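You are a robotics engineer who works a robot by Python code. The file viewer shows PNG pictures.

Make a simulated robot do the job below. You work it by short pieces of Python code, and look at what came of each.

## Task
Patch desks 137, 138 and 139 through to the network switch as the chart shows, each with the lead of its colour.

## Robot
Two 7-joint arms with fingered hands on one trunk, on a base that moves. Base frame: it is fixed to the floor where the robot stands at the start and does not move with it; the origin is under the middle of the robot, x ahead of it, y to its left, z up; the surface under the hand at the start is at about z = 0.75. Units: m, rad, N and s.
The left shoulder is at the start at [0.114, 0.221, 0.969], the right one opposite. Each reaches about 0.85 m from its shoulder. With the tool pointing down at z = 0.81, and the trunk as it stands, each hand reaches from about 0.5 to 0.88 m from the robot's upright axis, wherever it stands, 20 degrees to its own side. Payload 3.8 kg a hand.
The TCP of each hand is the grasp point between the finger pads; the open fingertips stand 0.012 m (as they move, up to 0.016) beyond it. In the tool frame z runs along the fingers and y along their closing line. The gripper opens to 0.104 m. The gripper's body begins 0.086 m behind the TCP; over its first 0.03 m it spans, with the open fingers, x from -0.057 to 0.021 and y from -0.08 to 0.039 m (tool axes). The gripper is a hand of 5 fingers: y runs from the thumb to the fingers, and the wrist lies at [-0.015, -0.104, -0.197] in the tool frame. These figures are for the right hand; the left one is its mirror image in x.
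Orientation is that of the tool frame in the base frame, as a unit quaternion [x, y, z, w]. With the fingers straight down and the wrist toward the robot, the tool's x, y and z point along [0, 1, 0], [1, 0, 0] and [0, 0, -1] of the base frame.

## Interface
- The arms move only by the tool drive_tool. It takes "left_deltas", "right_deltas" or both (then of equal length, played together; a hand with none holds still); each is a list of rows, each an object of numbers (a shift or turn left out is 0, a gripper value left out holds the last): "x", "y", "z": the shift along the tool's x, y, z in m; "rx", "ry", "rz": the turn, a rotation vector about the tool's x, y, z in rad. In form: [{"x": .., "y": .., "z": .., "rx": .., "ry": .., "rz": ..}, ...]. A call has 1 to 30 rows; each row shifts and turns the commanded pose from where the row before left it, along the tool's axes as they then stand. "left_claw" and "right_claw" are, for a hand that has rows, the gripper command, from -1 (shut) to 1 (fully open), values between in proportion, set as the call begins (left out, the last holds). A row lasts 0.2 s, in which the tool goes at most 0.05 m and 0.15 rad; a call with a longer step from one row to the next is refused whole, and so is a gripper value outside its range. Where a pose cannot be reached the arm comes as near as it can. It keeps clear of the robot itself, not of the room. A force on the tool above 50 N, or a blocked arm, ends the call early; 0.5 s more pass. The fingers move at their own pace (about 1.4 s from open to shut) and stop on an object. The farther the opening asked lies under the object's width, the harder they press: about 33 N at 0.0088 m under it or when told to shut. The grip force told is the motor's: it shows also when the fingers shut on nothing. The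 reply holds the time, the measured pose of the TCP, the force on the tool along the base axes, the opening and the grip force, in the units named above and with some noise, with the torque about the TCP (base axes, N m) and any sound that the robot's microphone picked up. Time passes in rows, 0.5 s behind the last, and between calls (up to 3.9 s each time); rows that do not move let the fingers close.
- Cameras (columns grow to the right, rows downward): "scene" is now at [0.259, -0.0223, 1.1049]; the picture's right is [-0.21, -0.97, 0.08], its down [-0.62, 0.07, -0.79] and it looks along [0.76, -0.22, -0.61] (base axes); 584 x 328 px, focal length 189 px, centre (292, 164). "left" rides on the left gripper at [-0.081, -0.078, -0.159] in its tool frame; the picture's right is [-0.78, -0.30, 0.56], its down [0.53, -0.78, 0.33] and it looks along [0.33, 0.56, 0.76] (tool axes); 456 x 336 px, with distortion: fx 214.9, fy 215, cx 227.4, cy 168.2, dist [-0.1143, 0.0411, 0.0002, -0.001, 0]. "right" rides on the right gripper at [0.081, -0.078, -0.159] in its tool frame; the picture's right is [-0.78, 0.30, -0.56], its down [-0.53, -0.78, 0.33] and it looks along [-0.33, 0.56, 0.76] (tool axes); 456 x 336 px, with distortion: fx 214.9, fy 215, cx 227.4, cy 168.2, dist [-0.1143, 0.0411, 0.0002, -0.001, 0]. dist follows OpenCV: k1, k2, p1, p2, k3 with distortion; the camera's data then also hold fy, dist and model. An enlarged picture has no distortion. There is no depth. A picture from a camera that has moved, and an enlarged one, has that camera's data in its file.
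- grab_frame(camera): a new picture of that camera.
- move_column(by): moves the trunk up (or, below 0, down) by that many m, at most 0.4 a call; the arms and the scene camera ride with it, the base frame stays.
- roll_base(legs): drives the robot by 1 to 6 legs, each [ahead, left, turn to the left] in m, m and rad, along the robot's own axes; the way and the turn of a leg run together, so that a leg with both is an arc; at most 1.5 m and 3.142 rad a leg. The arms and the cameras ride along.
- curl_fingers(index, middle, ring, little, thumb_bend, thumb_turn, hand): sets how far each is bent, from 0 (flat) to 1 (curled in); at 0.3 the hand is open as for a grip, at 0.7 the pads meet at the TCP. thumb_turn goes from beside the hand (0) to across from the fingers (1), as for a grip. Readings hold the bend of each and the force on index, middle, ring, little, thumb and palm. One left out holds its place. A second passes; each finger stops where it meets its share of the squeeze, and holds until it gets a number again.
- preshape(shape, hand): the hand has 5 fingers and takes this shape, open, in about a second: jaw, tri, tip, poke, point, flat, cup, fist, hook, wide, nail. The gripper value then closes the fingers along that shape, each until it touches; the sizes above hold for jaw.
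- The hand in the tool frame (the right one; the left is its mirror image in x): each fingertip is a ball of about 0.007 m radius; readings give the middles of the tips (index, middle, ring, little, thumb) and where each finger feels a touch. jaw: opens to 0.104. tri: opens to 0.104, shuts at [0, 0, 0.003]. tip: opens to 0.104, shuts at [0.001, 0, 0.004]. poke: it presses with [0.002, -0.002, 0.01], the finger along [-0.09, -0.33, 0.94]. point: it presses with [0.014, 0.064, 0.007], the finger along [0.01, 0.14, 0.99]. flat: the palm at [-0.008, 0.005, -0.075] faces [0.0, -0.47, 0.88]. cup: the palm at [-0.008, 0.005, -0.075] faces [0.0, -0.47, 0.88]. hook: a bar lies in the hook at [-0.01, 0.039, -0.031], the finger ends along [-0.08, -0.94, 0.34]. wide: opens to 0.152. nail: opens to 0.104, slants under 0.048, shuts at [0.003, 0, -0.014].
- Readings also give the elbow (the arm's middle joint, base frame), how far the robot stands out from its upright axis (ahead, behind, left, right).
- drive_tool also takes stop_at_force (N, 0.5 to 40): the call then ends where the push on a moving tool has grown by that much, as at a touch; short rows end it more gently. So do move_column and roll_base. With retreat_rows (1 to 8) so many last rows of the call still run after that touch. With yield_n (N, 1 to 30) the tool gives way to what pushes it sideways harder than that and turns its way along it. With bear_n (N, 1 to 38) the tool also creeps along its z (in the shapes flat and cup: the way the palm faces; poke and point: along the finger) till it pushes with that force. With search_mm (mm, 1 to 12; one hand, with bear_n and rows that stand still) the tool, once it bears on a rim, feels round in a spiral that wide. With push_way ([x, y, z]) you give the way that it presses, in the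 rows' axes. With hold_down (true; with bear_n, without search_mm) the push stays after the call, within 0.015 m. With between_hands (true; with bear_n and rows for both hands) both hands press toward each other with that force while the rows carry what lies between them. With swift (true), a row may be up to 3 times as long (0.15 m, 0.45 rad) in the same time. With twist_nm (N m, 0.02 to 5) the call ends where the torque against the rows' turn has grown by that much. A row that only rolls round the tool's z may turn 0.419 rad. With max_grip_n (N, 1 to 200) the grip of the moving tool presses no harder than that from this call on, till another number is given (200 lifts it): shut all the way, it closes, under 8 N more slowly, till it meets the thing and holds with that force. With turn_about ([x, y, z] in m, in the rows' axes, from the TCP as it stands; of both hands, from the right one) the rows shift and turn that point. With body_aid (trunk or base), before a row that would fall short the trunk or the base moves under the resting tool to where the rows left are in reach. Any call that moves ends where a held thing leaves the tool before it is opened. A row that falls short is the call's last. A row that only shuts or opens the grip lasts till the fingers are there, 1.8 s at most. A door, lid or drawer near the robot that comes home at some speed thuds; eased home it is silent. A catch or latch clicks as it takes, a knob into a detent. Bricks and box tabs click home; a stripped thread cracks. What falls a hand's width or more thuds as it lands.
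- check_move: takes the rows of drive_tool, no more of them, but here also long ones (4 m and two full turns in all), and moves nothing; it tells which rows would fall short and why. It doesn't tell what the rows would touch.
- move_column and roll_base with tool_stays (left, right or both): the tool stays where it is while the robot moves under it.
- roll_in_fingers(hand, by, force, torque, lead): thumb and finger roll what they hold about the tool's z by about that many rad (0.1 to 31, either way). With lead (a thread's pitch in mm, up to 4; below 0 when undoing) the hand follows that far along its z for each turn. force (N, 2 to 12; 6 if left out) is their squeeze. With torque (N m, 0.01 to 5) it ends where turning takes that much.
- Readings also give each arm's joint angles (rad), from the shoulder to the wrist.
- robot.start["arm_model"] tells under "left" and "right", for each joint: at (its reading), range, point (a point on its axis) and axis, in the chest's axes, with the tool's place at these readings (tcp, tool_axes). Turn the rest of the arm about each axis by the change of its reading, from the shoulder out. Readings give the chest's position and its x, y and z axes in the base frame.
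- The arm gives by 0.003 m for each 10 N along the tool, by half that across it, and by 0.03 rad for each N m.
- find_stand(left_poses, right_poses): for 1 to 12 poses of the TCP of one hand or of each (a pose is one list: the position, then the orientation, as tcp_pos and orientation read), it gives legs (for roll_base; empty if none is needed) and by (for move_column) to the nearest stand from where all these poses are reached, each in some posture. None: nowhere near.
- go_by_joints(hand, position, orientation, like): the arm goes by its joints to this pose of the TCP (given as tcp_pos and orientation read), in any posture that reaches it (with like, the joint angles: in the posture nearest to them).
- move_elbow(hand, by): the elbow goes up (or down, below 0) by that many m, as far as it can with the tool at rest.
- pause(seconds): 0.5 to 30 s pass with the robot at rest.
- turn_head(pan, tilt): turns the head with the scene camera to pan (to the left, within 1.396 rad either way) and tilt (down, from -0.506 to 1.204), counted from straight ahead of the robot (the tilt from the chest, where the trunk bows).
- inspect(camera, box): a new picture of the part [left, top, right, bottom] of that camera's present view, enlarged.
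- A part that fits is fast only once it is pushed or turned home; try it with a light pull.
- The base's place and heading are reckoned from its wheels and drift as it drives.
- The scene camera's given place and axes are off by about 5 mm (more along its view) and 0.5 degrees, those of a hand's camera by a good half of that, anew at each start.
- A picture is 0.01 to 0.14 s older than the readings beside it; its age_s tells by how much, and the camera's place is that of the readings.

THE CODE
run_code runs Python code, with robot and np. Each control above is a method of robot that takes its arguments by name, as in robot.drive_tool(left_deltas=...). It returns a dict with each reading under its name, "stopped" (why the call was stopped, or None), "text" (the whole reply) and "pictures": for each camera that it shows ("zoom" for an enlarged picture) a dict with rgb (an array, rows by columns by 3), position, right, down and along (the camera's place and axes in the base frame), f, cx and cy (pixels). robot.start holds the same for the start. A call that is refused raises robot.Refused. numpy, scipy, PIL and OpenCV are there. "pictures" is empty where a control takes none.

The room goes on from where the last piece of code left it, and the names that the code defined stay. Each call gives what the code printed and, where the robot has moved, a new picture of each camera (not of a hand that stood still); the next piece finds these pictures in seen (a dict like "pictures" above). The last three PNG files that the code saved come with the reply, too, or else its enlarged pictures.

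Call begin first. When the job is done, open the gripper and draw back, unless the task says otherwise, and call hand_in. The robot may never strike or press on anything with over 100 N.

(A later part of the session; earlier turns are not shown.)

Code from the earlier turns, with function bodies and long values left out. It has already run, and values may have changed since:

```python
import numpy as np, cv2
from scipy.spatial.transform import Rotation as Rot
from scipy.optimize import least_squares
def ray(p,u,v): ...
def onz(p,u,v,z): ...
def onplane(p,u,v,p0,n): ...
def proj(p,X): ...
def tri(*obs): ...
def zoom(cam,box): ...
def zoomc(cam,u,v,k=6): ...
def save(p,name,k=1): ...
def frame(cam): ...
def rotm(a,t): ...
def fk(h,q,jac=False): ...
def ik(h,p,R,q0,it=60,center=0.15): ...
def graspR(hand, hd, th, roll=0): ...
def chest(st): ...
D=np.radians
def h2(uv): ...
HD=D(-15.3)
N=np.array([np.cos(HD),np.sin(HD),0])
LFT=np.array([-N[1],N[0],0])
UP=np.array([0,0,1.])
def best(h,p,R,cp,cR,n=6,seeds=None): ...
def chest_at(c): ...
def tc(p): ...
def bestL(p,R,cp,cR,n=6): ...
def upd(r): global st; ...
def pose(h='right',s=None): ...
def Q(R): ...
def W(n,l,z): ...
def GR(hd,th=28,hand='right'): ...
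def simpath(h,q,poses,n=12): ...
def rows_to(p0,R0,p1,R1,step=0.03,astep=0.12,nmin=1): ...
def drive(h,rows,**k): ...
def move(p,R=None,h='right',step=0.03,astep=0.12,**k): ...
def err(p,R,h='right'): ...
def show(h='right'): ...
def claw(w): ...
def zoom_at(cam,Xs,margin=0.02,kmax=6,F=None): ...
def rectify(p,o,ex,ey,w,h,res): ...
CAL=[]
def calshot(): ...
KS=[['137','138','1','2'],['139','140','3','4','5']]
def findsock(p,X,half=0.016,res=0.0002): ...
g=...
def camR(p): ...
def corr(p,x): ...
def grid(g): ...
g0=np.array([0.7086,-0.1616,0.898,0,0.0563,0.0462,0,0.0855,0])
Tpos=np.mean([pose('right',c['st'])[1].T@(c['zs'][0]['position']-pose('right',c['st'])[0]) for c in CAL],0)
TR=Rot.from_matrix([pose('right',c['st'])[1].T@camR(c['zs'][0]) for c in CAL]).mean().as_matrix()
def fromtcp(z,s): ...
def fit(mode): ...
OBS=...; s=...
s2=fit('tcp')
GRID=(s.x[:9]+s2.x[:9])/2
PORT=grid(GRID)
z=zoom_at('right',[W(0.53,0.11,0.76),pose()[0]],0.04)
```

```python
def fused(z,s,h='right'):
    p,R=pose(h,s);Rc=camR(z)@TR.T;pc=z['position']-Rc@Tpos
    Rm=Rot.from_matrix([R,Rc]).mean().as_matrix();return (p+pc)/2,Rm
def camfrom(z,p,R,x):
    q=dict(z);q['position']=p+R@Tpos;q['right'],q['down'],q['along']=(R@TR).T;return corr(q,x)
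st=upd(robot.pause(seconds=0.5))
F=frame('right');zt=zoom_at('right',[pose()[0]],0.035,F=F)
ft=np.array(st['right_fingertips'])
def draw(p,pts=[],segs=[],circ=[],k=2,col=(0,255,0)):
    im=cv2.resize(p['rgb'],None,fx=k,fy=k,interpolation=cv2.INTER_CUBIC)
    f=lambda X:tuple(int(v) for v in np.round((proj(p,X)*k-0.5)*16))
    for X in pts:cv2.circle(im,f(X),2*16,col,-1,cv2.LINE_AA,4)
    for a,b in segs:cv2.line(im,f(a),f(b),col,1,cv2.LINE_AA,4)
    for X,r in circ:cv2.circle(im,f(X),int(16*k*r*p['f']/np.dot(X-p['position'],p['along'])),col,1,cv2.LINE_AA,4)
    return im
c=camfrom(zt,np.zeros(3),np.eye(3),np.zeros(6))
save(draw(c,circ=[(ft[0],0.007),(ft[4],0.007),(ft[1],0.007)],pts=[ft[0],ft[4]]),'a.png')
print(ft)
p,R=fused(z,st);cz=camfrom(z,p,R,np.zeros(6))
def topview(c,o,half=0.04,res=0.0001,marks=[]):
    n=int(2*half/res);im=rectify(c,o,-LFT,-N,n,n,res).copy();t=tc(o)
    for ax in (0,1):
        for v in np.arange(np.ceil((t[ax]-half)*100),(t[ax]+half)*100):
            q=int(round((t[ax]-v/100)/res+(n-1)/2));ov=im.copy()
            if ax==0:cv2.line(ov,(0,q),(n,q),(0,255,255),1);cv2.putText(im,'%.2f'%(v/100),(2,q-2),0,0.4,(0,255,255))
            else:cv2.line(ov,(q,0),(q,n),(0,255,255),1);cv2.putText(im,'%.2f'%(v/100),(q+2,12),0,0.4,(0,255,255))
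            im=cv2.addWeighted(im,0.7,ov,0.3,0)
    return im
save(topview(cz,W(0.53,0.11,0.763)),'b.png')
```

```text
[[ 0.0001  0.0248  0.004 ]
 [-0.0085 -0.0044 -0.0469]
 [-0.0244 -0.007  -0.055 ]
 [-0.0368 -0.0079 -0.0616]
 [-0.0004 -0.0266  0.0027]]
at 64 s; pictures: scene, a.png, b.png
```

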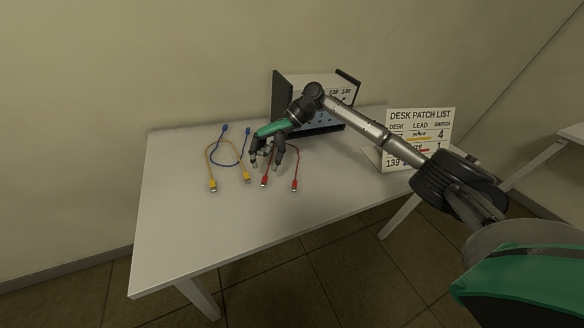

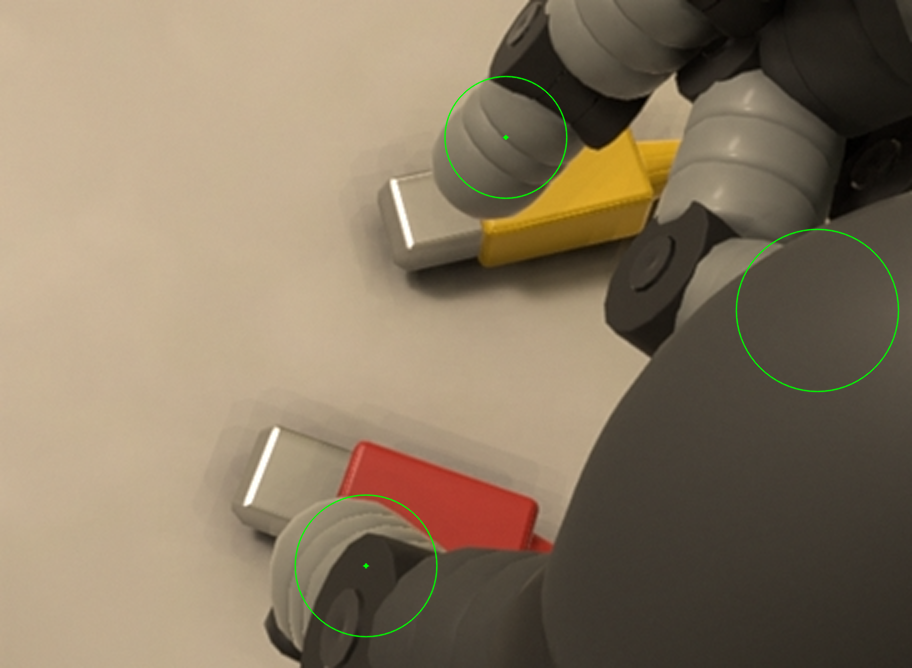

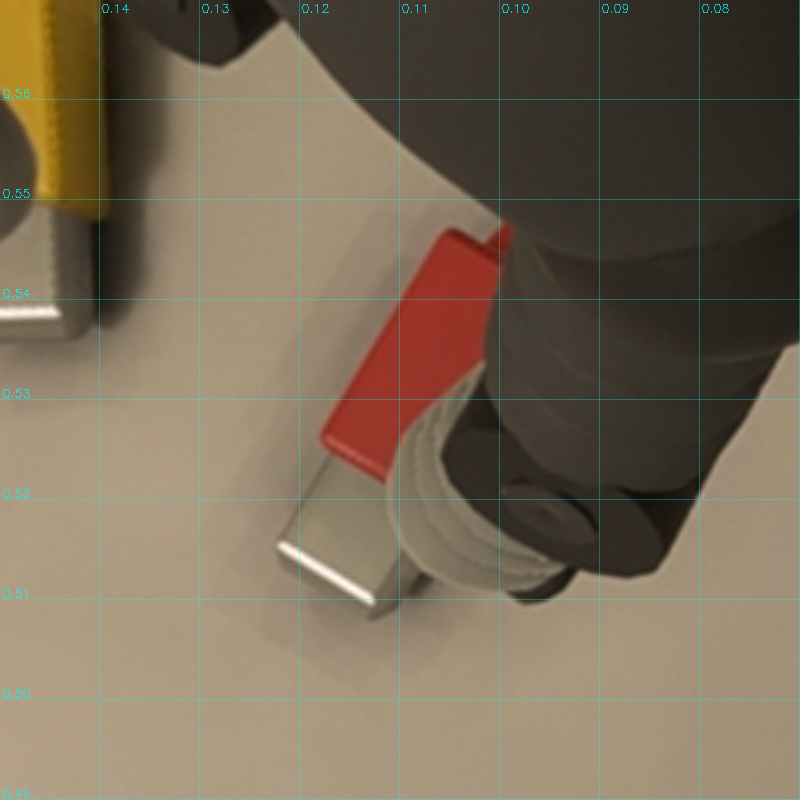

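```python
TIPOBS=[(zt,ft[0],np.array([492,158])/2),(zt,ft[4],np.array([340,568])/2)]
EST={h:pose(h) for h in ('left','right')};LOG=[]
def applyrows(p,R,rows):
    for r in rows:
        p=p+R@np.array([r.get(k,0) for k in 'xyz']);R=R@Rot.from_rotvec([r.get(k,0) for k in ('rx','ry','rz')]).as_matrix()
    return p,R
def reset(h='right'): EST[h]=pose(h)
def drive(h,rows,gain=0.3,**k):
    if 'claw' in k: k[h+'_claw']=k.pop('claw')
    r=upd(robot.drive_tool(**{h+'_deltas':rows},**k))
    pp,Rp=applyrows(*EST[h],rows);pm,Rm=pose(h);dr=Rot.from_matrix(Rm@Rp.T).as_rotvec()
    LOG.append((tc(pm-pp)*1000,np.degrees(tc(dr))))
    if r['stopped'] or 'bear_n' in k or np.linalg.norm(pm-pp)>0.005 or np.linalg.norm(dr)>0.03: EST[h]=(pm,Rm)
    else: EST[h]=(pp+gain*(pm-pp),Rot.from_rotvec(gain*dr).as_matrix()@Rp)
    return r
def move(p,R=None,h='right',step=0.03,astep=0.12,**k):
    p0,R0=EST[h]
    if R is None:R=R0
    rows=rows_to(p0,R0,np.array(p,float),R,step,astep)
    while rows:
        r=drive(h,rows[:30],**k);rows=rows[30:]
        if r['stopped']:break
    return r
def calshot():
    F=frame('right');zs=[]
    for ks in KS: zs.append(zoom_at('right',[PORT[k] for k in ks],0.02,F=F))
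    CAL.append(dict(zs=zs,st=st,est=EST['right']));return F
ims=[]
move(W(0.52,0.05,0.90),GR(110,28))
for n,l,z,hd,th,ro in [(0.56,-0.06,0.92,90,28,0),(0.56,-0.08,0.90,70,0,0),(0.55,-0.08,0.86,45,0,0),(0.57,-0.10,0.90,45,45,0),(0.58,-0.10,0.92,20,58,0),(0.58,-0.12,0.90,30,28,25),(0.58,-0.10,0.90,30,28,-20),(0.62,-0.14,0.85,5,28,0)]:
    R=GR(hd,th);nose=np.array([np.cos(HD+D(hd)),np.sin(HD+D(hd)),0]);R=rotm(nose,D(-ro))@R
    r=move(W(n,l,z),R);show();print('   ',LOG[-1])
    if r['stopped']:break
    upd(robot.pause(seconds=0.5))
    ims.append(calshot()['rgb'])
save(np.vstack([np.hstack(ims[:4]),np.hstack(ims[4:])]),'a.png',0.75)
```

```text
t 67.2 tcp [ 0.5601 -0.0593  0.9209] F [1.  0.2 0.2] w 0.035 grip 0.1 q [1.333, 1.408, -0.871, 1.716, 1.752, -1.021, 0.398] elbow [ 0.14 -0.22  1.03]
    (array([0.1008, 0.6935, 0.9   ]), array([-0.2717,  0.053 ,  0.1626]))
t 69.2 tcp [ 0.5604 -0.0785  0.8996] F [-0.  -0.3 -0.3] w 0.035 grip 0.0 q [1.499, 1.272, -1.018, 1.894, 1.033, -1.421, 0.92] elbow [ 0.17 -0.21  1.02]
    (array([ 0.379 ,  1.4862, -0.4   ]), array([ 0.0909,  0.2395, -0.1863]))
t 70.8 tcp [ 0.5485 -0.0793  0.8605] F [ 0.9  0.6 -0.1] w 0.035 grip 0.0 q [1.445, 1.183, -1.063, 1.918, 0.834, -1.658, 1.391] elbow [ 0.2 -0.2  1. ]
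    (array([-1.5397,  0.7138,  0.5   ]), array([ 0.1981,  0.1151, -0.0438]))
t 73.3 tcp [ 0.5698 -0.099   0.9   ] F [-0.2  0.3 -0.4] w 0.035 grip 0.1 q [1.229, 1.656, -1.021, 2.042, 0.981, -0.66, 1.784] elbow [ 0.08 -0.23  1.06]
    (array([-0.1942,  1.0493,  0.    ]), array([-0.0481, -0.1635, -0.035 ]))
t 75.2 tcp [ 0.5822 -0.0999  0.9214] F [-1.  -0.1  0.5] w 0.035 grip 0.0 q [1.225, 1.566, -1.044, 2.192, 0.408, -1.03, 2.592] elbow [ 0.1  -0.23  1.04]
    (array([2.1994, 0.0855, 1.4   ]), array([-0.1641, -0.1667,  0.1676]))
t 77.3 tcp [ 0.5798 -0.1205  0.8997] F [-0.1  0.2  0.1] w 0.035 grip 0.0 q [1.248, 1.4, -1.045, 2.136, 0.29, -1.358, 1.957] elbow [ 0.14 -0.22  1.01]
    (array([-0.1613, -0.4658, -0.3   ]), array([-0.0576,  0.2861,  0.1863]))
t 79.6 tcp [ 0.5806 -0.0986  0.9003] F [-0.1 -0.5  0. ] w 0.035 grip 0.0 q [1.419, 1.318, -0.937, 1.763, 1.222, -1.375, 1.686] elbow [ 0.16 -0.21  1.02]
    (array([0.5933, 1.4086, 0.3   ]), array([-0.0376, -0.0344, -0.0831]))
t 81.4 tcp [ 0.6195 -0.14    0.8494] F [ 0.6 -0.6 -1.2] w 0.035 grip 0.1 q [1.414, 1.121, -1.117, 1.717, 0.609, -1.566, 2.162] elbow [ 0.21 -0.19  0.99]
    (array([-0.503 ,  0.0068, -0.6   ]), array([-0.4961, -0.1057, -0.0004]))
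at 82 s; pictures: scene, right, a.png
```

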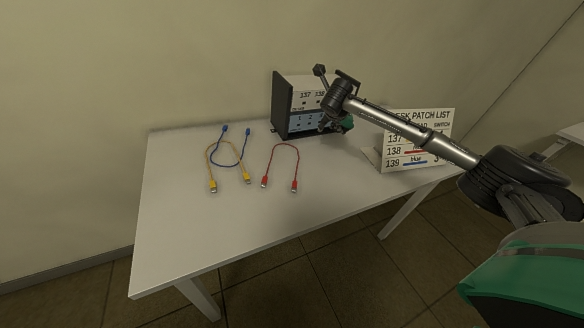

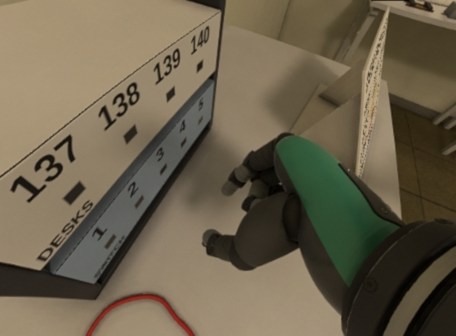

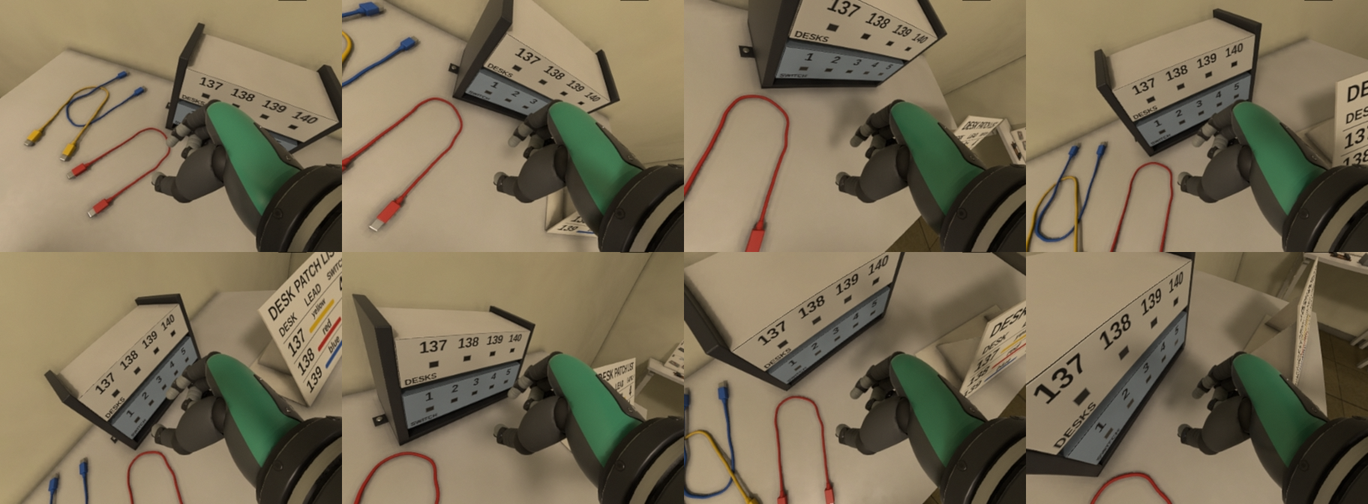

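```python
def fused3(z,s,est=None):
    p,R=fused(z,s)
    if est is None:return p,R
    return (p+est[0])/2,Rot.from_matrix([R,est[1]]).mean().as_matrix()
MX=np.array([0.0025,-0.0015,0,0,0,0]);XV=np.zeros((len(CAL),6))
def viewcam(ci,z,mx,xv):
    c=CAL[ci];p,R=fused3(c['zs'][0],c['st'],c.get('est'))
    return camfrom(z,p+xv[:3],Rot.from_rotvec(xv[3:]).as_matrix()@R,mx)
for it in range(3):
    OBS=[];G=grid(GRID)
    for ci,c in enumerate(CAL):
        for z,ks in zip(c['zs'],KS):
            cz=viewcam(ci,z,MX,XV[ci])
            for k in ks:
                uv,im,sz=findsock(cz,G[k],0.015)
                if uv is not None and 0.012<sz[0]<0.015 and 0.008<sz[1]<0.011:OBS.append((ci,z,k,uv,sz))
    def res(x):
        G=grid(x[:9]);mx=x[9:15];xv=x[15:].reshape(-1,6);o=[];cache={}
        for ci,z,k,uv,sz in OBS:
            if id(z) not in cache:cache[id(z)]=viewcam(ci,z,mx,xv[ci])
            p=cache[id(z)];o+=list((proj(p,G[k])-uv)/0.3)
        for z,X,uv in TIPOBS:o+=list((proj(camfrom(z,np.zeros(3),np.eye(3),mx),X)-uv)/4)
        return np.r_[o,mx[:3]/0.003,mx[3:]/0.005,(xv/np.r_[[0.0006]*3,[0.002]*3]).ravel()]
    s=least_squares(res,np.r_[GRID,MX,XV.ravel()],x_scale=0.001,loss='soft_l1',max_nfev=8)
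    GRID=s.x[:9];MX=s.x[9:15];XV=s.x[15:].reshape(-1,6)
    print(len(OBS),GRID,MX,np.sqrt(np.mean(s.fun[:2*len(OBS)]**2))*0.3,s.fun[2*len(OBS):2*len(OBS)+4])
print((XV*1000).round(1));print(np.sqrt(np.diag(np.linalg.inv(s.jac.T@s.jac)))[:15]*1000)
PORT=grid(GRID);print({k:tc(v) for k,v in PORT.items()},np.median([o[4] for o in OBS],0))
```

```text
118 [ 0.7021 -0.1711  0.9022 -0.0107  0.056   0.046  -0.0007  0.0849 -0.0003] [ 0.0022 -0.002   0.0009  0.0005 -0.0001 -0.0005] 1.1628166120531973 [-0.6492 -0.163   0.3614  2.7986]
118 [ 0.7024 -0.171   0.9024 -0.0124  0.0559  0.0459 -0.0005  0.0849 -0.0001] [ 0.0021 -0.002   0.001   0.0018 -0.0001 -0.0023] 0.6055741242256266 [-0.5626  0.0754  0.3565  3.0451]
118 [ 0.7026 -0.1706  0.9031 -0.0115  0.0559  0.0459 -0.0001  0.0849  0.    ] [ 0.0013 -0.0012  0.0008  0.0061  0.0013 -0.0043] 0.08710216333294463 [-0.0942  0.2192  0.8412  3.0787]
[[-0.  -0.   0.4  0.8 -1.2 -0.3]
 [-0.2 -1.1  0.2  0.3 -0.5 -0.9]
 [ 0.1 -0.2  0.4  0.7 -0.3 -1.8]
 [ 0.1  0.1  0.  -0.2 -0.  -0.1]
 [-0.4  0.2 -0.2 -0.2  0.6 -0.9]
 [ 0.   0.4  0.3 -0.7 -0.1  0.3]
 [-0.2  0.4 -0.1  0.1  0.1 -0. ]
 [ 0.1  0.3 -0.3 -1.1  1.3  1.6]
 [ 0.5  0.2  0.2  0.7  0.3 -0.1]
 [-0.2 -0.2  0.2 -0.9  0.1  0.2]
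 [ 0.4 -0.4 -0.  -1.8  0.4  1.1]
 [ 0.6 -0.1 -0.3 -0.7  0.5  0.6]
 [-0.2 -0.2 -0.4 -0.4  0.  -0.1]
 [-0.3  0.  -0.7 -2.4  0.4  1.3]]
[0.7261 0.5492 0.6779 2.2389 0.2175 0.1784 0.1097 0.3553 0.1843 0.4165 0.5047 0.9266 1.1283 1.3176 2.0171]
{'137': array([ 0.7036, -0.0867,  0.9031]), '138': array([ 0.7029, -0.1426,  0.9031]), '139': array([ 0.7023, -0.1985,  0.9031]), '140': array([ 0.7016, -0.2544,  0.9031]), '1': array([ 0.7037, -0.0787,  0.8182]), '2': array([ 0.7031, -0.1246,  0.8182]), '3': array([ 0.7026, -0.1705,  0.8182]), '4': array([ 0.7021, -0.2164,  0.8182]), '5': array([ 0.7016, -0.2624,  0.8182])} [0.0134 0.0094]
at 82 s; pictures: none, as the robot has not moved
```

```python
TIPOBS=TIPOBS[:1]
s=least_squares(res,np.r_[GRID,MX,XV.ravel()],x_scale=0.001,max_nfev=10)
GRID=s.x[:9];MX=s.x[9:15];print(GRID,MX);PORT=grid(GRID)
def handcam(z,s=None):
    p,R=fused3(z,s or st,EST['right']);return camfrom(z,p,R,MX)
def toolcam(z): return camfrom(z,np.zeros(3),np.eye(3),MX)
move(W(0.54,0.0,0.88),GR(70,28))
r=move(W(0.535,0.105,0.795),GR(149,28));upd(robot.pause(seconds=0.5));show()
z=zoom_at('right',[W(0.53,0.11,0.76)],0.035);save(z,'a.png',2)
save(topview(handcam(z),W(0.53,0.11,0.763)),'b.png')
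```

```text
[ 0.7029 -0.1704  0.9032 -0.0103  0.0559  0.0459 -0.      0.0849  0.    ] [ 0.0011 -0.0013  0.0009  0.0067  0.001  -0.0054]
t 87.9 tcp [0.5345 0.1064 0.7949] F [ 1.2 -0.4 -1.1] w 0.035 grip 0.0 q [1.37, 0.867, -1.098, 1.349, 2.005, -1.323, -0.541] elbow [ 0.26 -0.14  0.96]
at 88 s; pictures: scene, right, a.png, b.png
```

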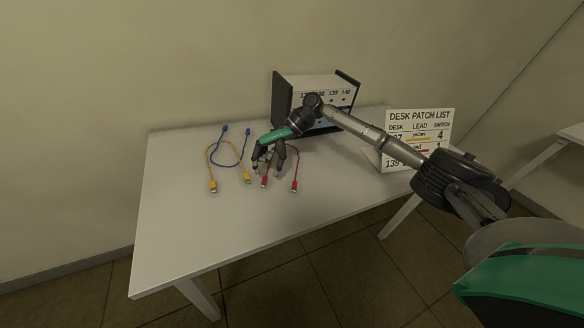

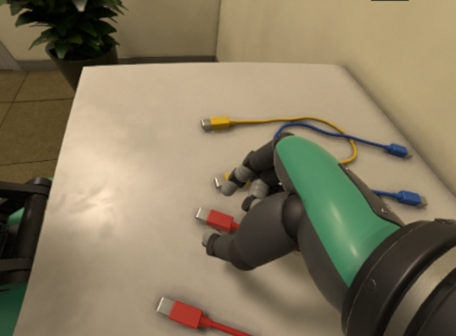

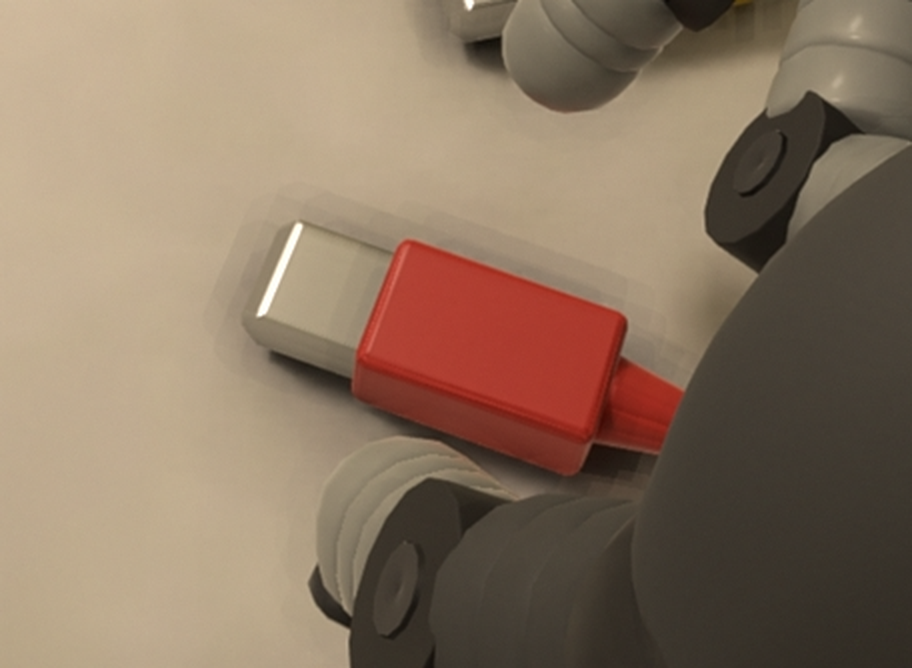

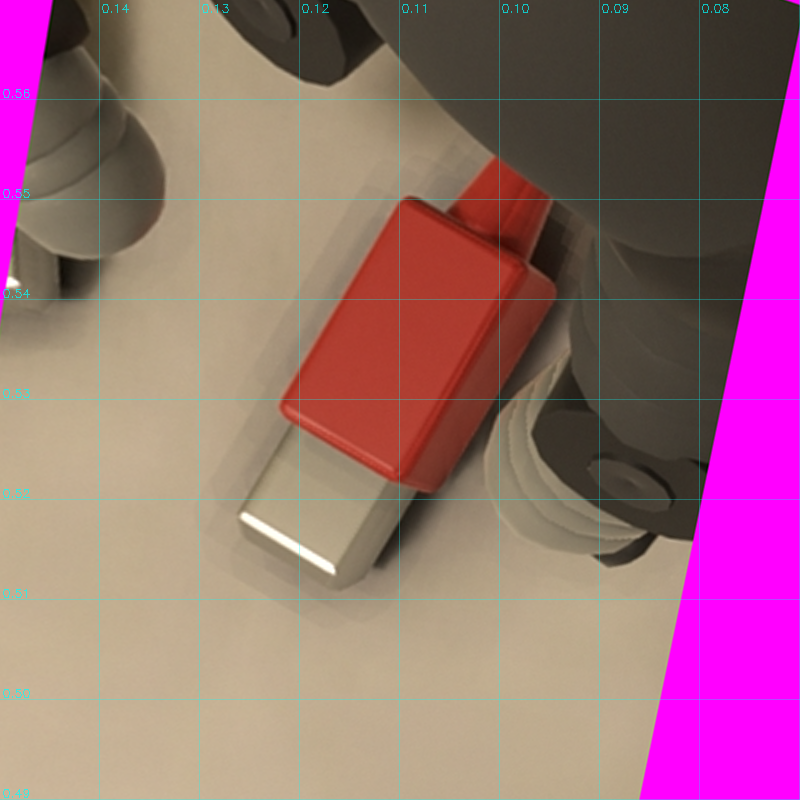

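```python
def nosev(hd): return np.array([np.cos(HD+D(hd)),np.sin(HD+D(hd)),0])
def grasp_tcp(n,l,hd,z,th=28,back=0.0025):
    R=GR(hd,th);return W(n,l,z)-back*nosev(hd)-R@np.array([0,-0.0008,0.0035]),R
p,R=grasp_tcp(0.5362,0.1097,149.4,0.772)
r=move(p,R,claw=claw(0.030));show()
r=move(p-UP*0.022,R,step=0.002,stop_at_force=2.0);show();print(r['text'])
z=zoom_at('right',[pose()[0]],0.035);save(z,'a.png',2)
z=zoom_at('scene',[pose()[0]],0.05);save(z,'b.png',2)
```

```text
t 88.5 tcp [0.5409 0.1076 0.7759] F [-0.1  0.3 -0.3] w 0.0291 grip 0.0 q [1.349, 0.836, -1.103, 1.309, 1.988, -1.302, -0.576] elbow [ 0.26 -0.14  0.96]
STOPPED: stopped in row 9 (right hand): the force on the tool changed by as much as was asked; the commanded pose now lies on the row's line, as far along as the tool got
t 90.7 tcp [0.5414 0.1069 0.762 ] F [-0.5  1.3  0.5] w 0.0314 grip 0.0 q [1.332, 0.819, -1.103, 1.283, 1.981, -1.299, -0.604] elbow [ 0.27 -0.13  0.95]
time: 90.7
left_tcp_pos: [0.5903, 0.5643, 1.0498]
left_orientation: [0.677, 0.736, 0.0, -0.001]
left_wrist_force: [0.4, -0.6, 0.0]
left_moment: [-0.02, 0.03, -0.03]
left_width: 0.1036
left_gripper_force: 0.2
left_shape: jaw
left_bend: [0.3, 0.3, 0.3, 0.3, 0.3, 0.97]
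left_finger forces: [0.1, 0.1, 0.0, 0.0, 0.0, 0.0]
left_fingertips: [[-0.0055, 0.0583, 0.0029], [0.0107, 0.0582, 0.0042], [0.0276, 0.0602, -0.0006], [0.0437, 0.0566, -0.0196], [0.0002, -0.0585, 0.0019]]
left_joint angles: [2.164, 1.616, -1.22, 2.072, 1.422, -1.707, 0.721]
left_elbow: [0.2836, 0.7497, 1.0567]
right_tcp_pos: [0.5504, -0.0397, 0.762]
right_orientation: [0.377, 0.894, 0.094, -0.222]
right_wrist_force: [-0.1, 1.4, 0.5]
right_moment: [0.02, 0.0, -0.01]
right_width: 0.0314
right_gripper_force: 0.0
right_shape: tip
right_bend: [0.58, 0.93, 0.95, 0.96, 0.58, 1.0]
right_finger forces: [0.1, 0.0, 0.0, 0.0, 0.7, 0.0]
right_fingertips: [[0.0, 0.0222, 0.003], [-0.0089, -0.0037, -0.0468], [-0.0248, -0.0076, -0.0551], [-0.036, -0.0085, -0.0624], [-0.0003, -0.0233, 0.0026]]
right_touch: [-, -, -, -, [-0.0049, -0.0251, 0.0111]]
right_joint angles: [1.332, 0.819, -1.103, 1.283, 1.981, -1.299, -0.604]
right_elbow: [0.2226, -0.2006, 0.9492]
right joints allow a turn about the tool's z of: [3.142, -0.873]
trunk travel left (down, up): [-0.134, 0.322]
robot x, y, heading: [0.0535, 0.2789, -0.26]
stands out: [0.653, 0.331, 0.578, 0.489]
chest position: [0.1013, 0.2633, 1.0536]
chest axes: [[0.9299, -0.2518, -0.268], [0.2613, 0.9653, -0.0001], [0.2587, -0.07, 0.9634]]
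head pan, tilt: [-0.45, 0.501]
stopped in row 9 (right hand): the force on the tool changed by as much as was asked; the commanded pose now lies on the row's line, as far along as the tool got
at 91 s; pictures: scene, right, a.png, b.png
```

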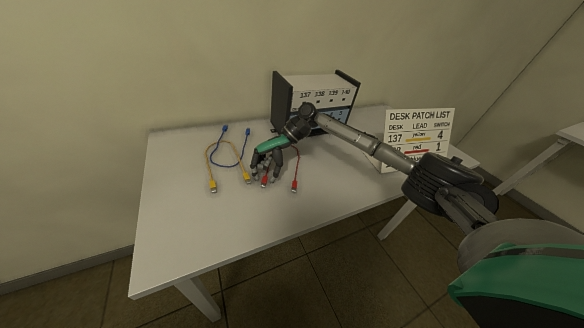

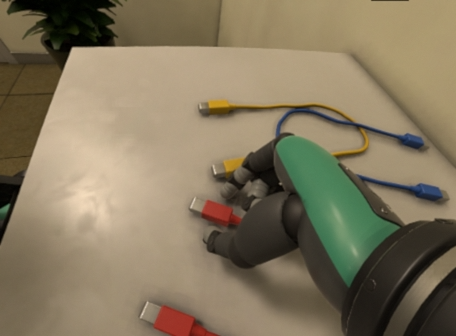

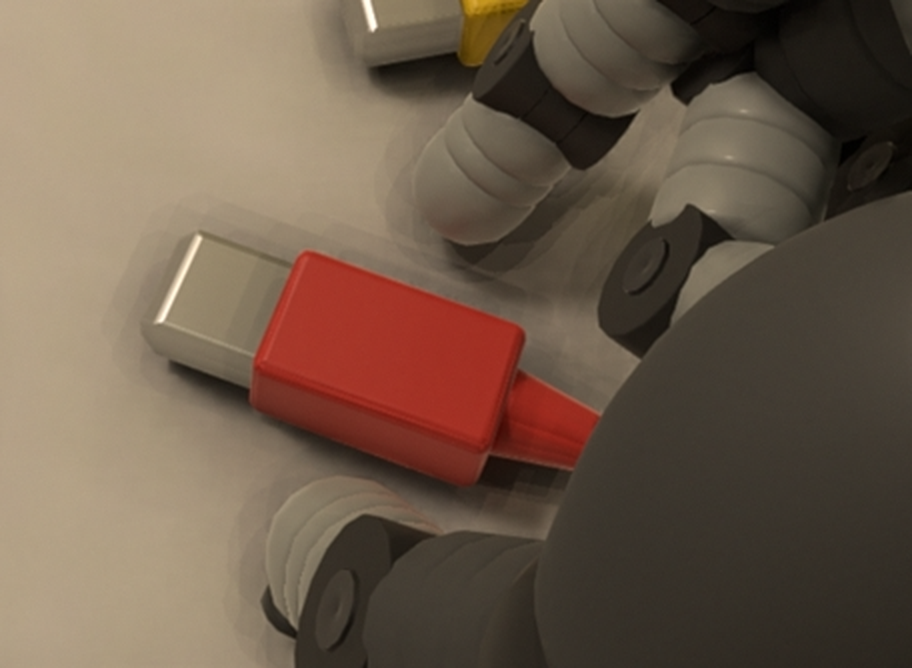

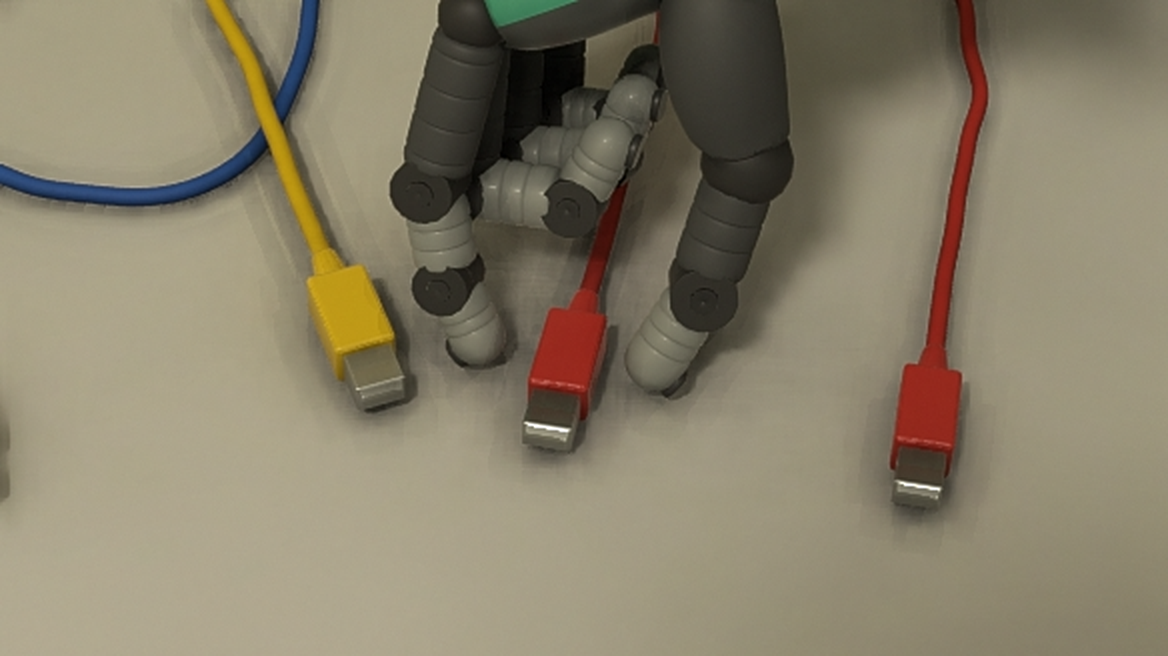

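```python
z=zoom_at('right',[pose()[0]],0.035);cz=handcam(z)
def boxpts(L,Wd,H):  # plug frame: x to the nose, y left, z up; origin at the body's centre
    return {'TFf':(L/2,-Wd/2,H/2),'TRf':(-L/2,-Wd/2,H/2),'TRn':(-L/2,Wd/2,H/2),'TFn':(L/2,Wd/2,H/2),'BFn':(L/2,Wd/2,-H/2),'BRn':(-L/2,Wd/2,-H/2)}
ob={'TFf':(303,248),'TRf':(529,329),'TRn':(488,453),'TFn':(252,369),'BFn':(249,405),'BRn':(474,490)}
def f(x):
    n,l,hd,L,Wd,H=x;Rp=rotm([0,0,1],HD+D(hd));B=boxpts(L,Wd,H)
    return np.concatenate([proj(cz,W(n,l,0.75+H/2)+Rp@np.array(B[k]))*2-ob[k] for k in ob])
s=least_squares(f,[0.536,0.11,149,0.025,0.014,0.011],x_scale=[.001,.001,1,.001,.001,.001]);print(s.x,s.fun.round(1))
r=drive('right',[{}]*6,claw=-1,max_grip_n=8);show();print(r['right_fingertips'],r.get('right_touch'),r['right_finger forces'])
z=zoom_at('right',[pose()[0]],0.035);save(z,'a.png',2)
z=zoom_at('scene',[pose()[0]],0.05);save(z,'b.png',2)
```

```text
[  0.5371   0.1086 149.2114   0.0257   0.0145   0.011 ] [-0.1 -0.2  0.3  0.2 -0.1  1.1  0.1 -0.9 -0.1  1.2 -0.2 -1.4]
t 92.6 tcp [0.5408 0.1073 0.762 ] F [-0.1 -0.1 -1. ] w 0.0134 grip 3.4 q [1.33, 0.822, -1.103, 1.286, 1.981, -1.297, -0.602] elbow [ 0.26 -0.13  0.95]
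[[0.0009, 0.0114, 0.0044], [-0.0076, -0.0034, -0.054], [-0.0247, -0.0071, -0.061], [-0.0357, -0.0071, -0.0673], [0.0001, -0.0167, 0.0037]] [[0.0004, 0.0065, 0.0043], None, None, None, [-0.0002, -0.0097, 0.004]] [2.8, 0.1, 0.0, 0.1, 3.2, 0.0]
at 93 s; pictures: scene, right, a.png, b.png
```

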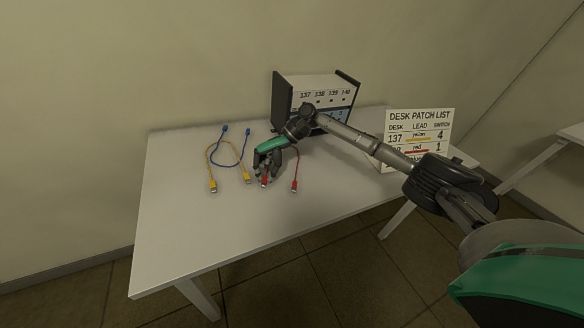

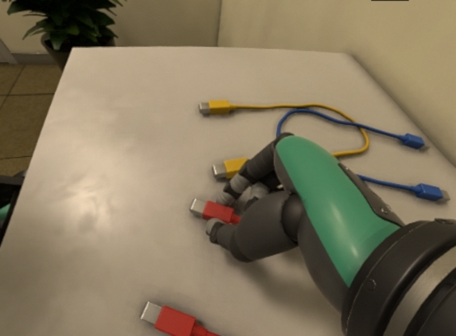

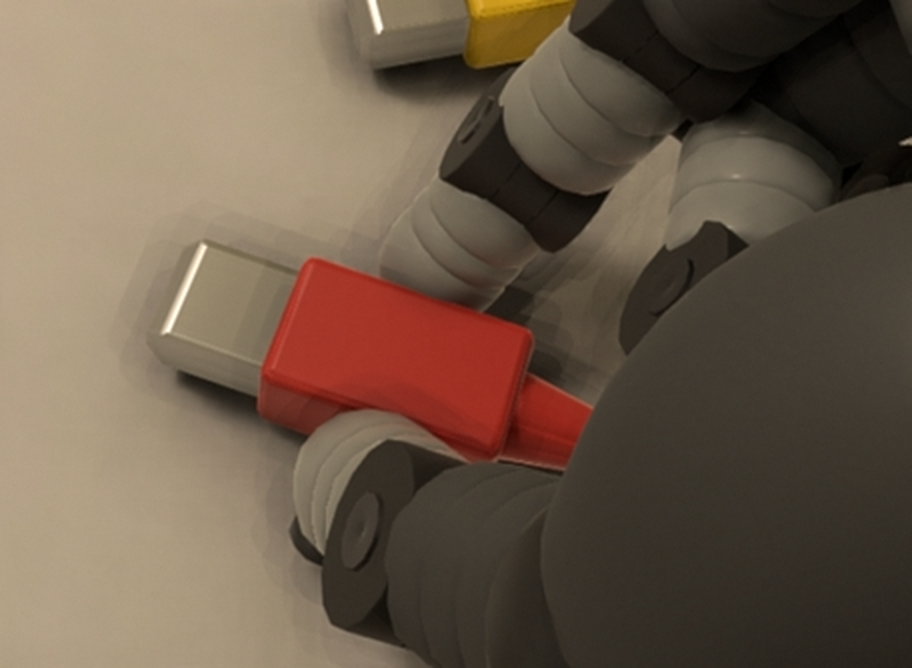

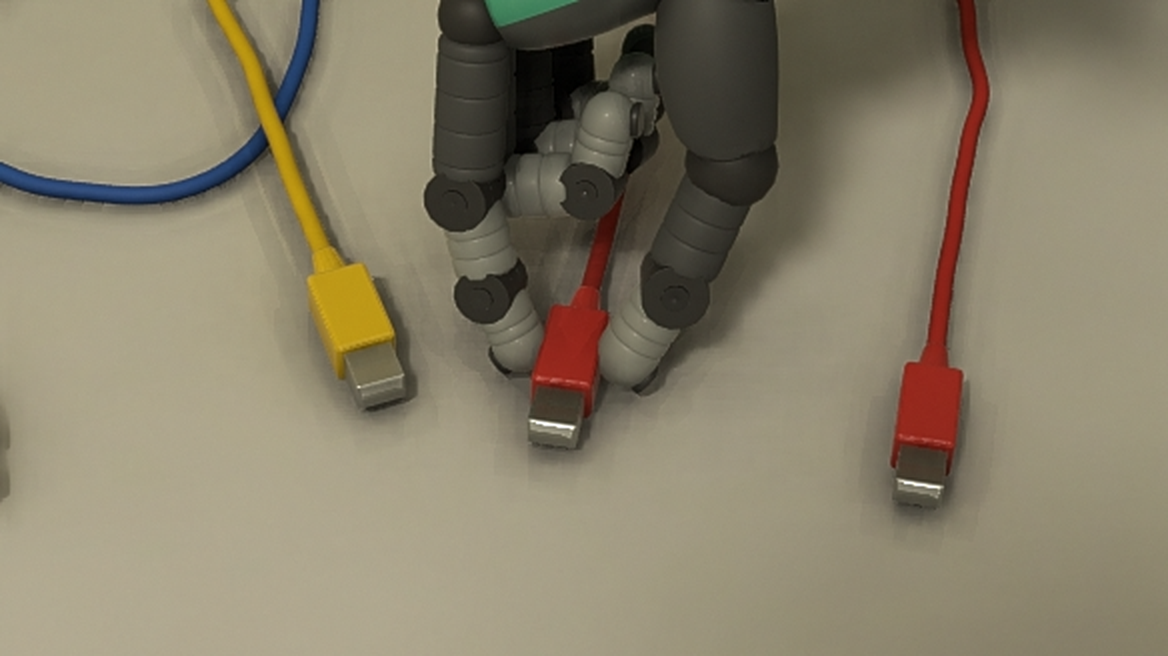

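```python
def fing(h='right'): 
    print('tips',st[h+'_fingertips'][0],st[h+'_fingertips'][4],'touch',st.get(h+'_touch'),'ff',st[h+'_finger forces'])
r=drive('right',[{}]*8,claw=-1,max_grip_n=25);show();fing()
z0=zoom_at('right',[pose()[0]],0.035)
r=move(EST['right'][0]+UP*0.04,step=0.008);show();fing()
z=zoom_at('right',[pose()[0]],0.035);save(np.hstack([z0['rgb'],z['rgb']]),'a.png',1.5)
z=zoom_at('scene',[pose()[0]],0.05);save(z,'b.png',2)
```

```text
t 94.3 tcp [0.5408 0.1072 0.7619] F [ 0.1 -0.5 -0.5] w 0.0135 grip 11.2 q [1.33, 0.822, -1.103, 1.286, 1.981, -1.297, -0.604] elbow [ 0.26 -0.13  0.95]
tips [0.0007, 0.0101, 0.003] [0.0001, -0.014, 0.0022] touch [[0.0016, 0.0055, 0.0036], None, None, None, [-0.0002, -0.009, 0.0016]] ff [9.7, 0.1, 0.0, 0.0, 9.6, 0.0]
t 95.9 tcp [0.5395 0.1067 0.8026] F [-0.1 -0.1  0.3] w 0.0129 grip 11.2 q [1.377, 0.841, -1.072, 1.333, 1.983, -1.346, -0.532] elbow [ 0.26 -0.14  0.96]
tips [0.0007, 0.0101, 0.003] [0.0004, -0.015, 0.0011] touch [[0.0005, 0.0057, 0.0032], None, None, None, [0.0005, -0.0092, 0.0023]] ff [9.3, 0.1, 0.0, 0.0, 9.5, 0.1]
at 96 s; pictures: scene, right, a.png, b.png
```

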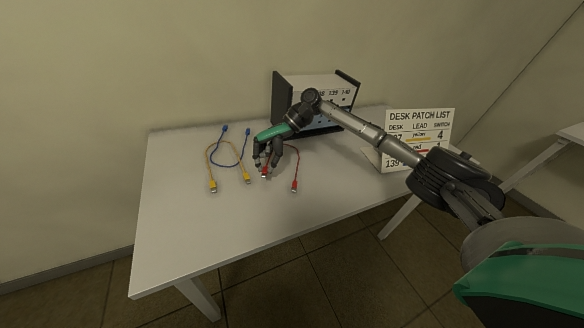

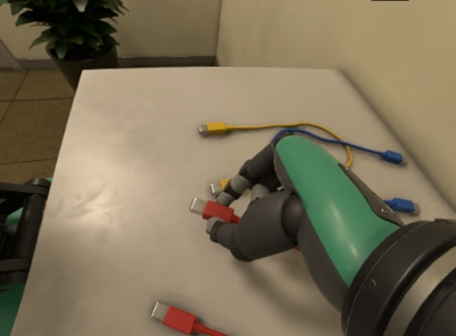

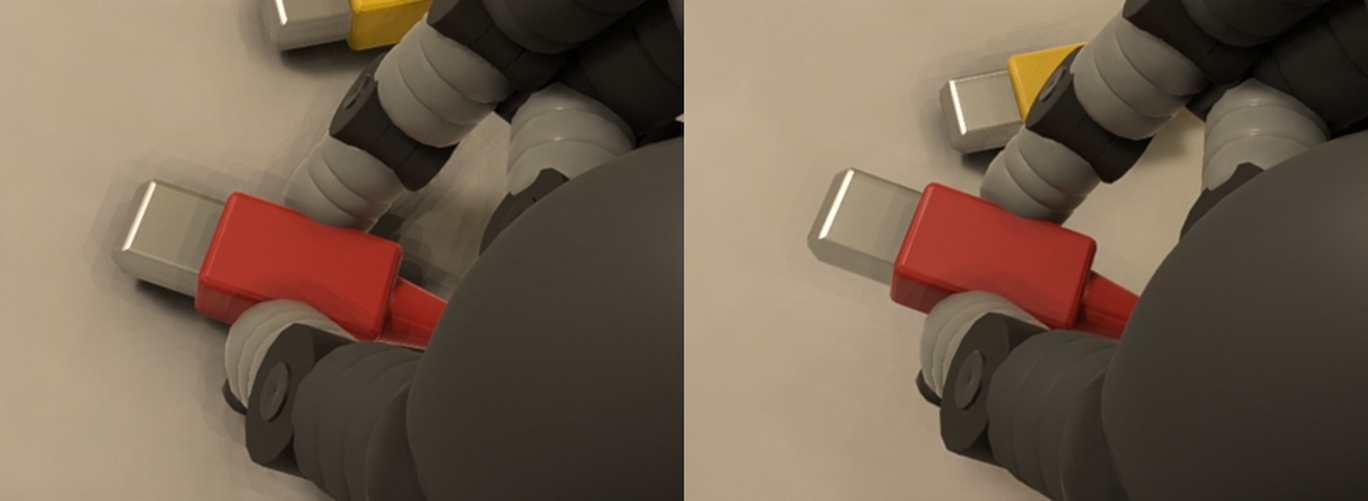

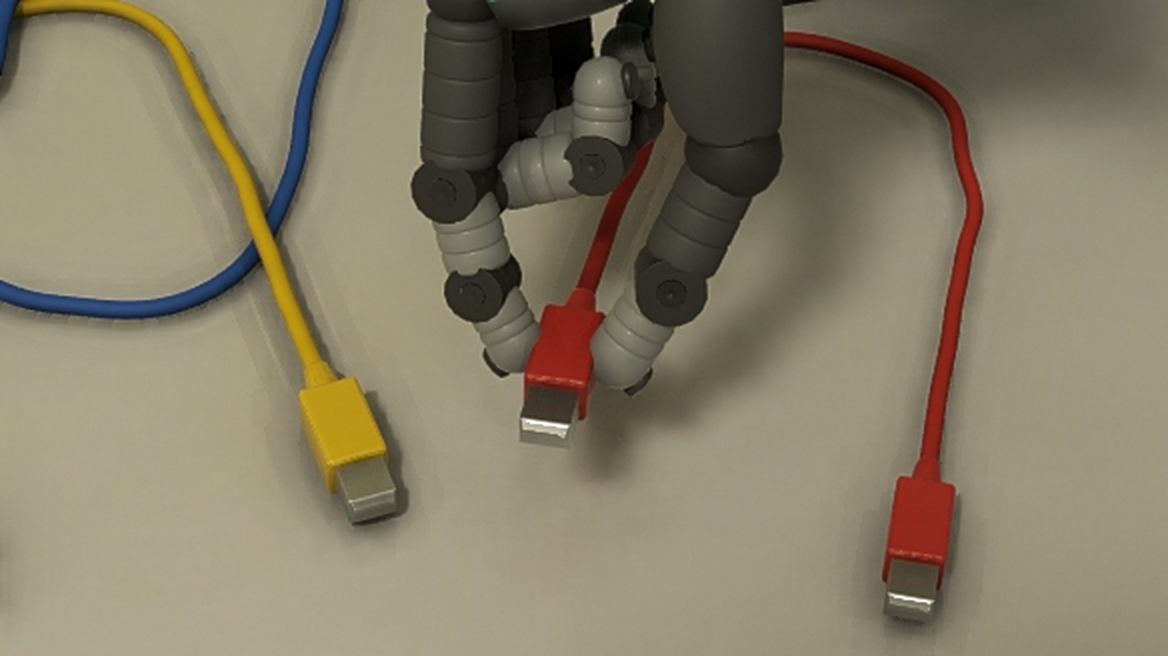

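```python
def lookscene(X,m=0.22,name=None,k=1.5):
    z=zoom_at('scene',[X],m)
    if name:save(z,name,k)
    return z
ims=[]
for n,l,zz,hd in [(0.57,0.10,0.87,110),(0.62,0.06,0.88,60),(0.63,-0.02,0.87,20),(0.63,-0.07,0.84,0)]:
    r=move(W(n,l,zz),GR(hd,28),step=0.02,astep=0.1);show()
    ims.append(lookscene(W(0.57,0.02,0.8),0.18)['rgb'])
    if r['stopped']:break
save(np.vstack([np.hstack(ims[:2]),np.hstack(ims[2:])]),'a.png')
z=zoom_at('right',[pose()[0]],0.035);save(z,'b.png',2)
```

```text
t 97.8 tcp [0.5713 0.1008 0.8705] F [-0.2 -0.1  0.1] w 0.0129 grip 11.1 q [1.456, 1.087, -1.098, 1.712, 1.695, -0.983, 0.326] elbow [ 0.22 -0.19  0.99]
t 101.0 tcp [0.62   0.0608 0.8808] F [ 0.  -0.4  0.2] w 0.0121 grip 10.7 q [1.522, 1.087, -1.173, 1.897, 0.909, -1.147, 1.55] elbow [ 0.23 -0.19  1.01]
t 103.8 tcp [ 0.6294 -0.019   0.8716] F [-0.  -0.2 -0.5] w 0.0121 grip 10.9 q [1.518, 0.986, -1.192, 1.819, 0.642, -1.597, 2.112] elbow [ 0.25 -0.17  1.  ]
t 106.1 tcp [ 0.6292 -0.0695  0.8405] F [-0.6 -0.1 -1. ] w 0.0121 grip 10.4 q [1.497, 0.925, -1.225, 1.674, 0.585, -1.742, 2.342] elbow [ 0.25 -0.15  0.99]
at 106 s; pictures: scene, right, a.png, b.png
```

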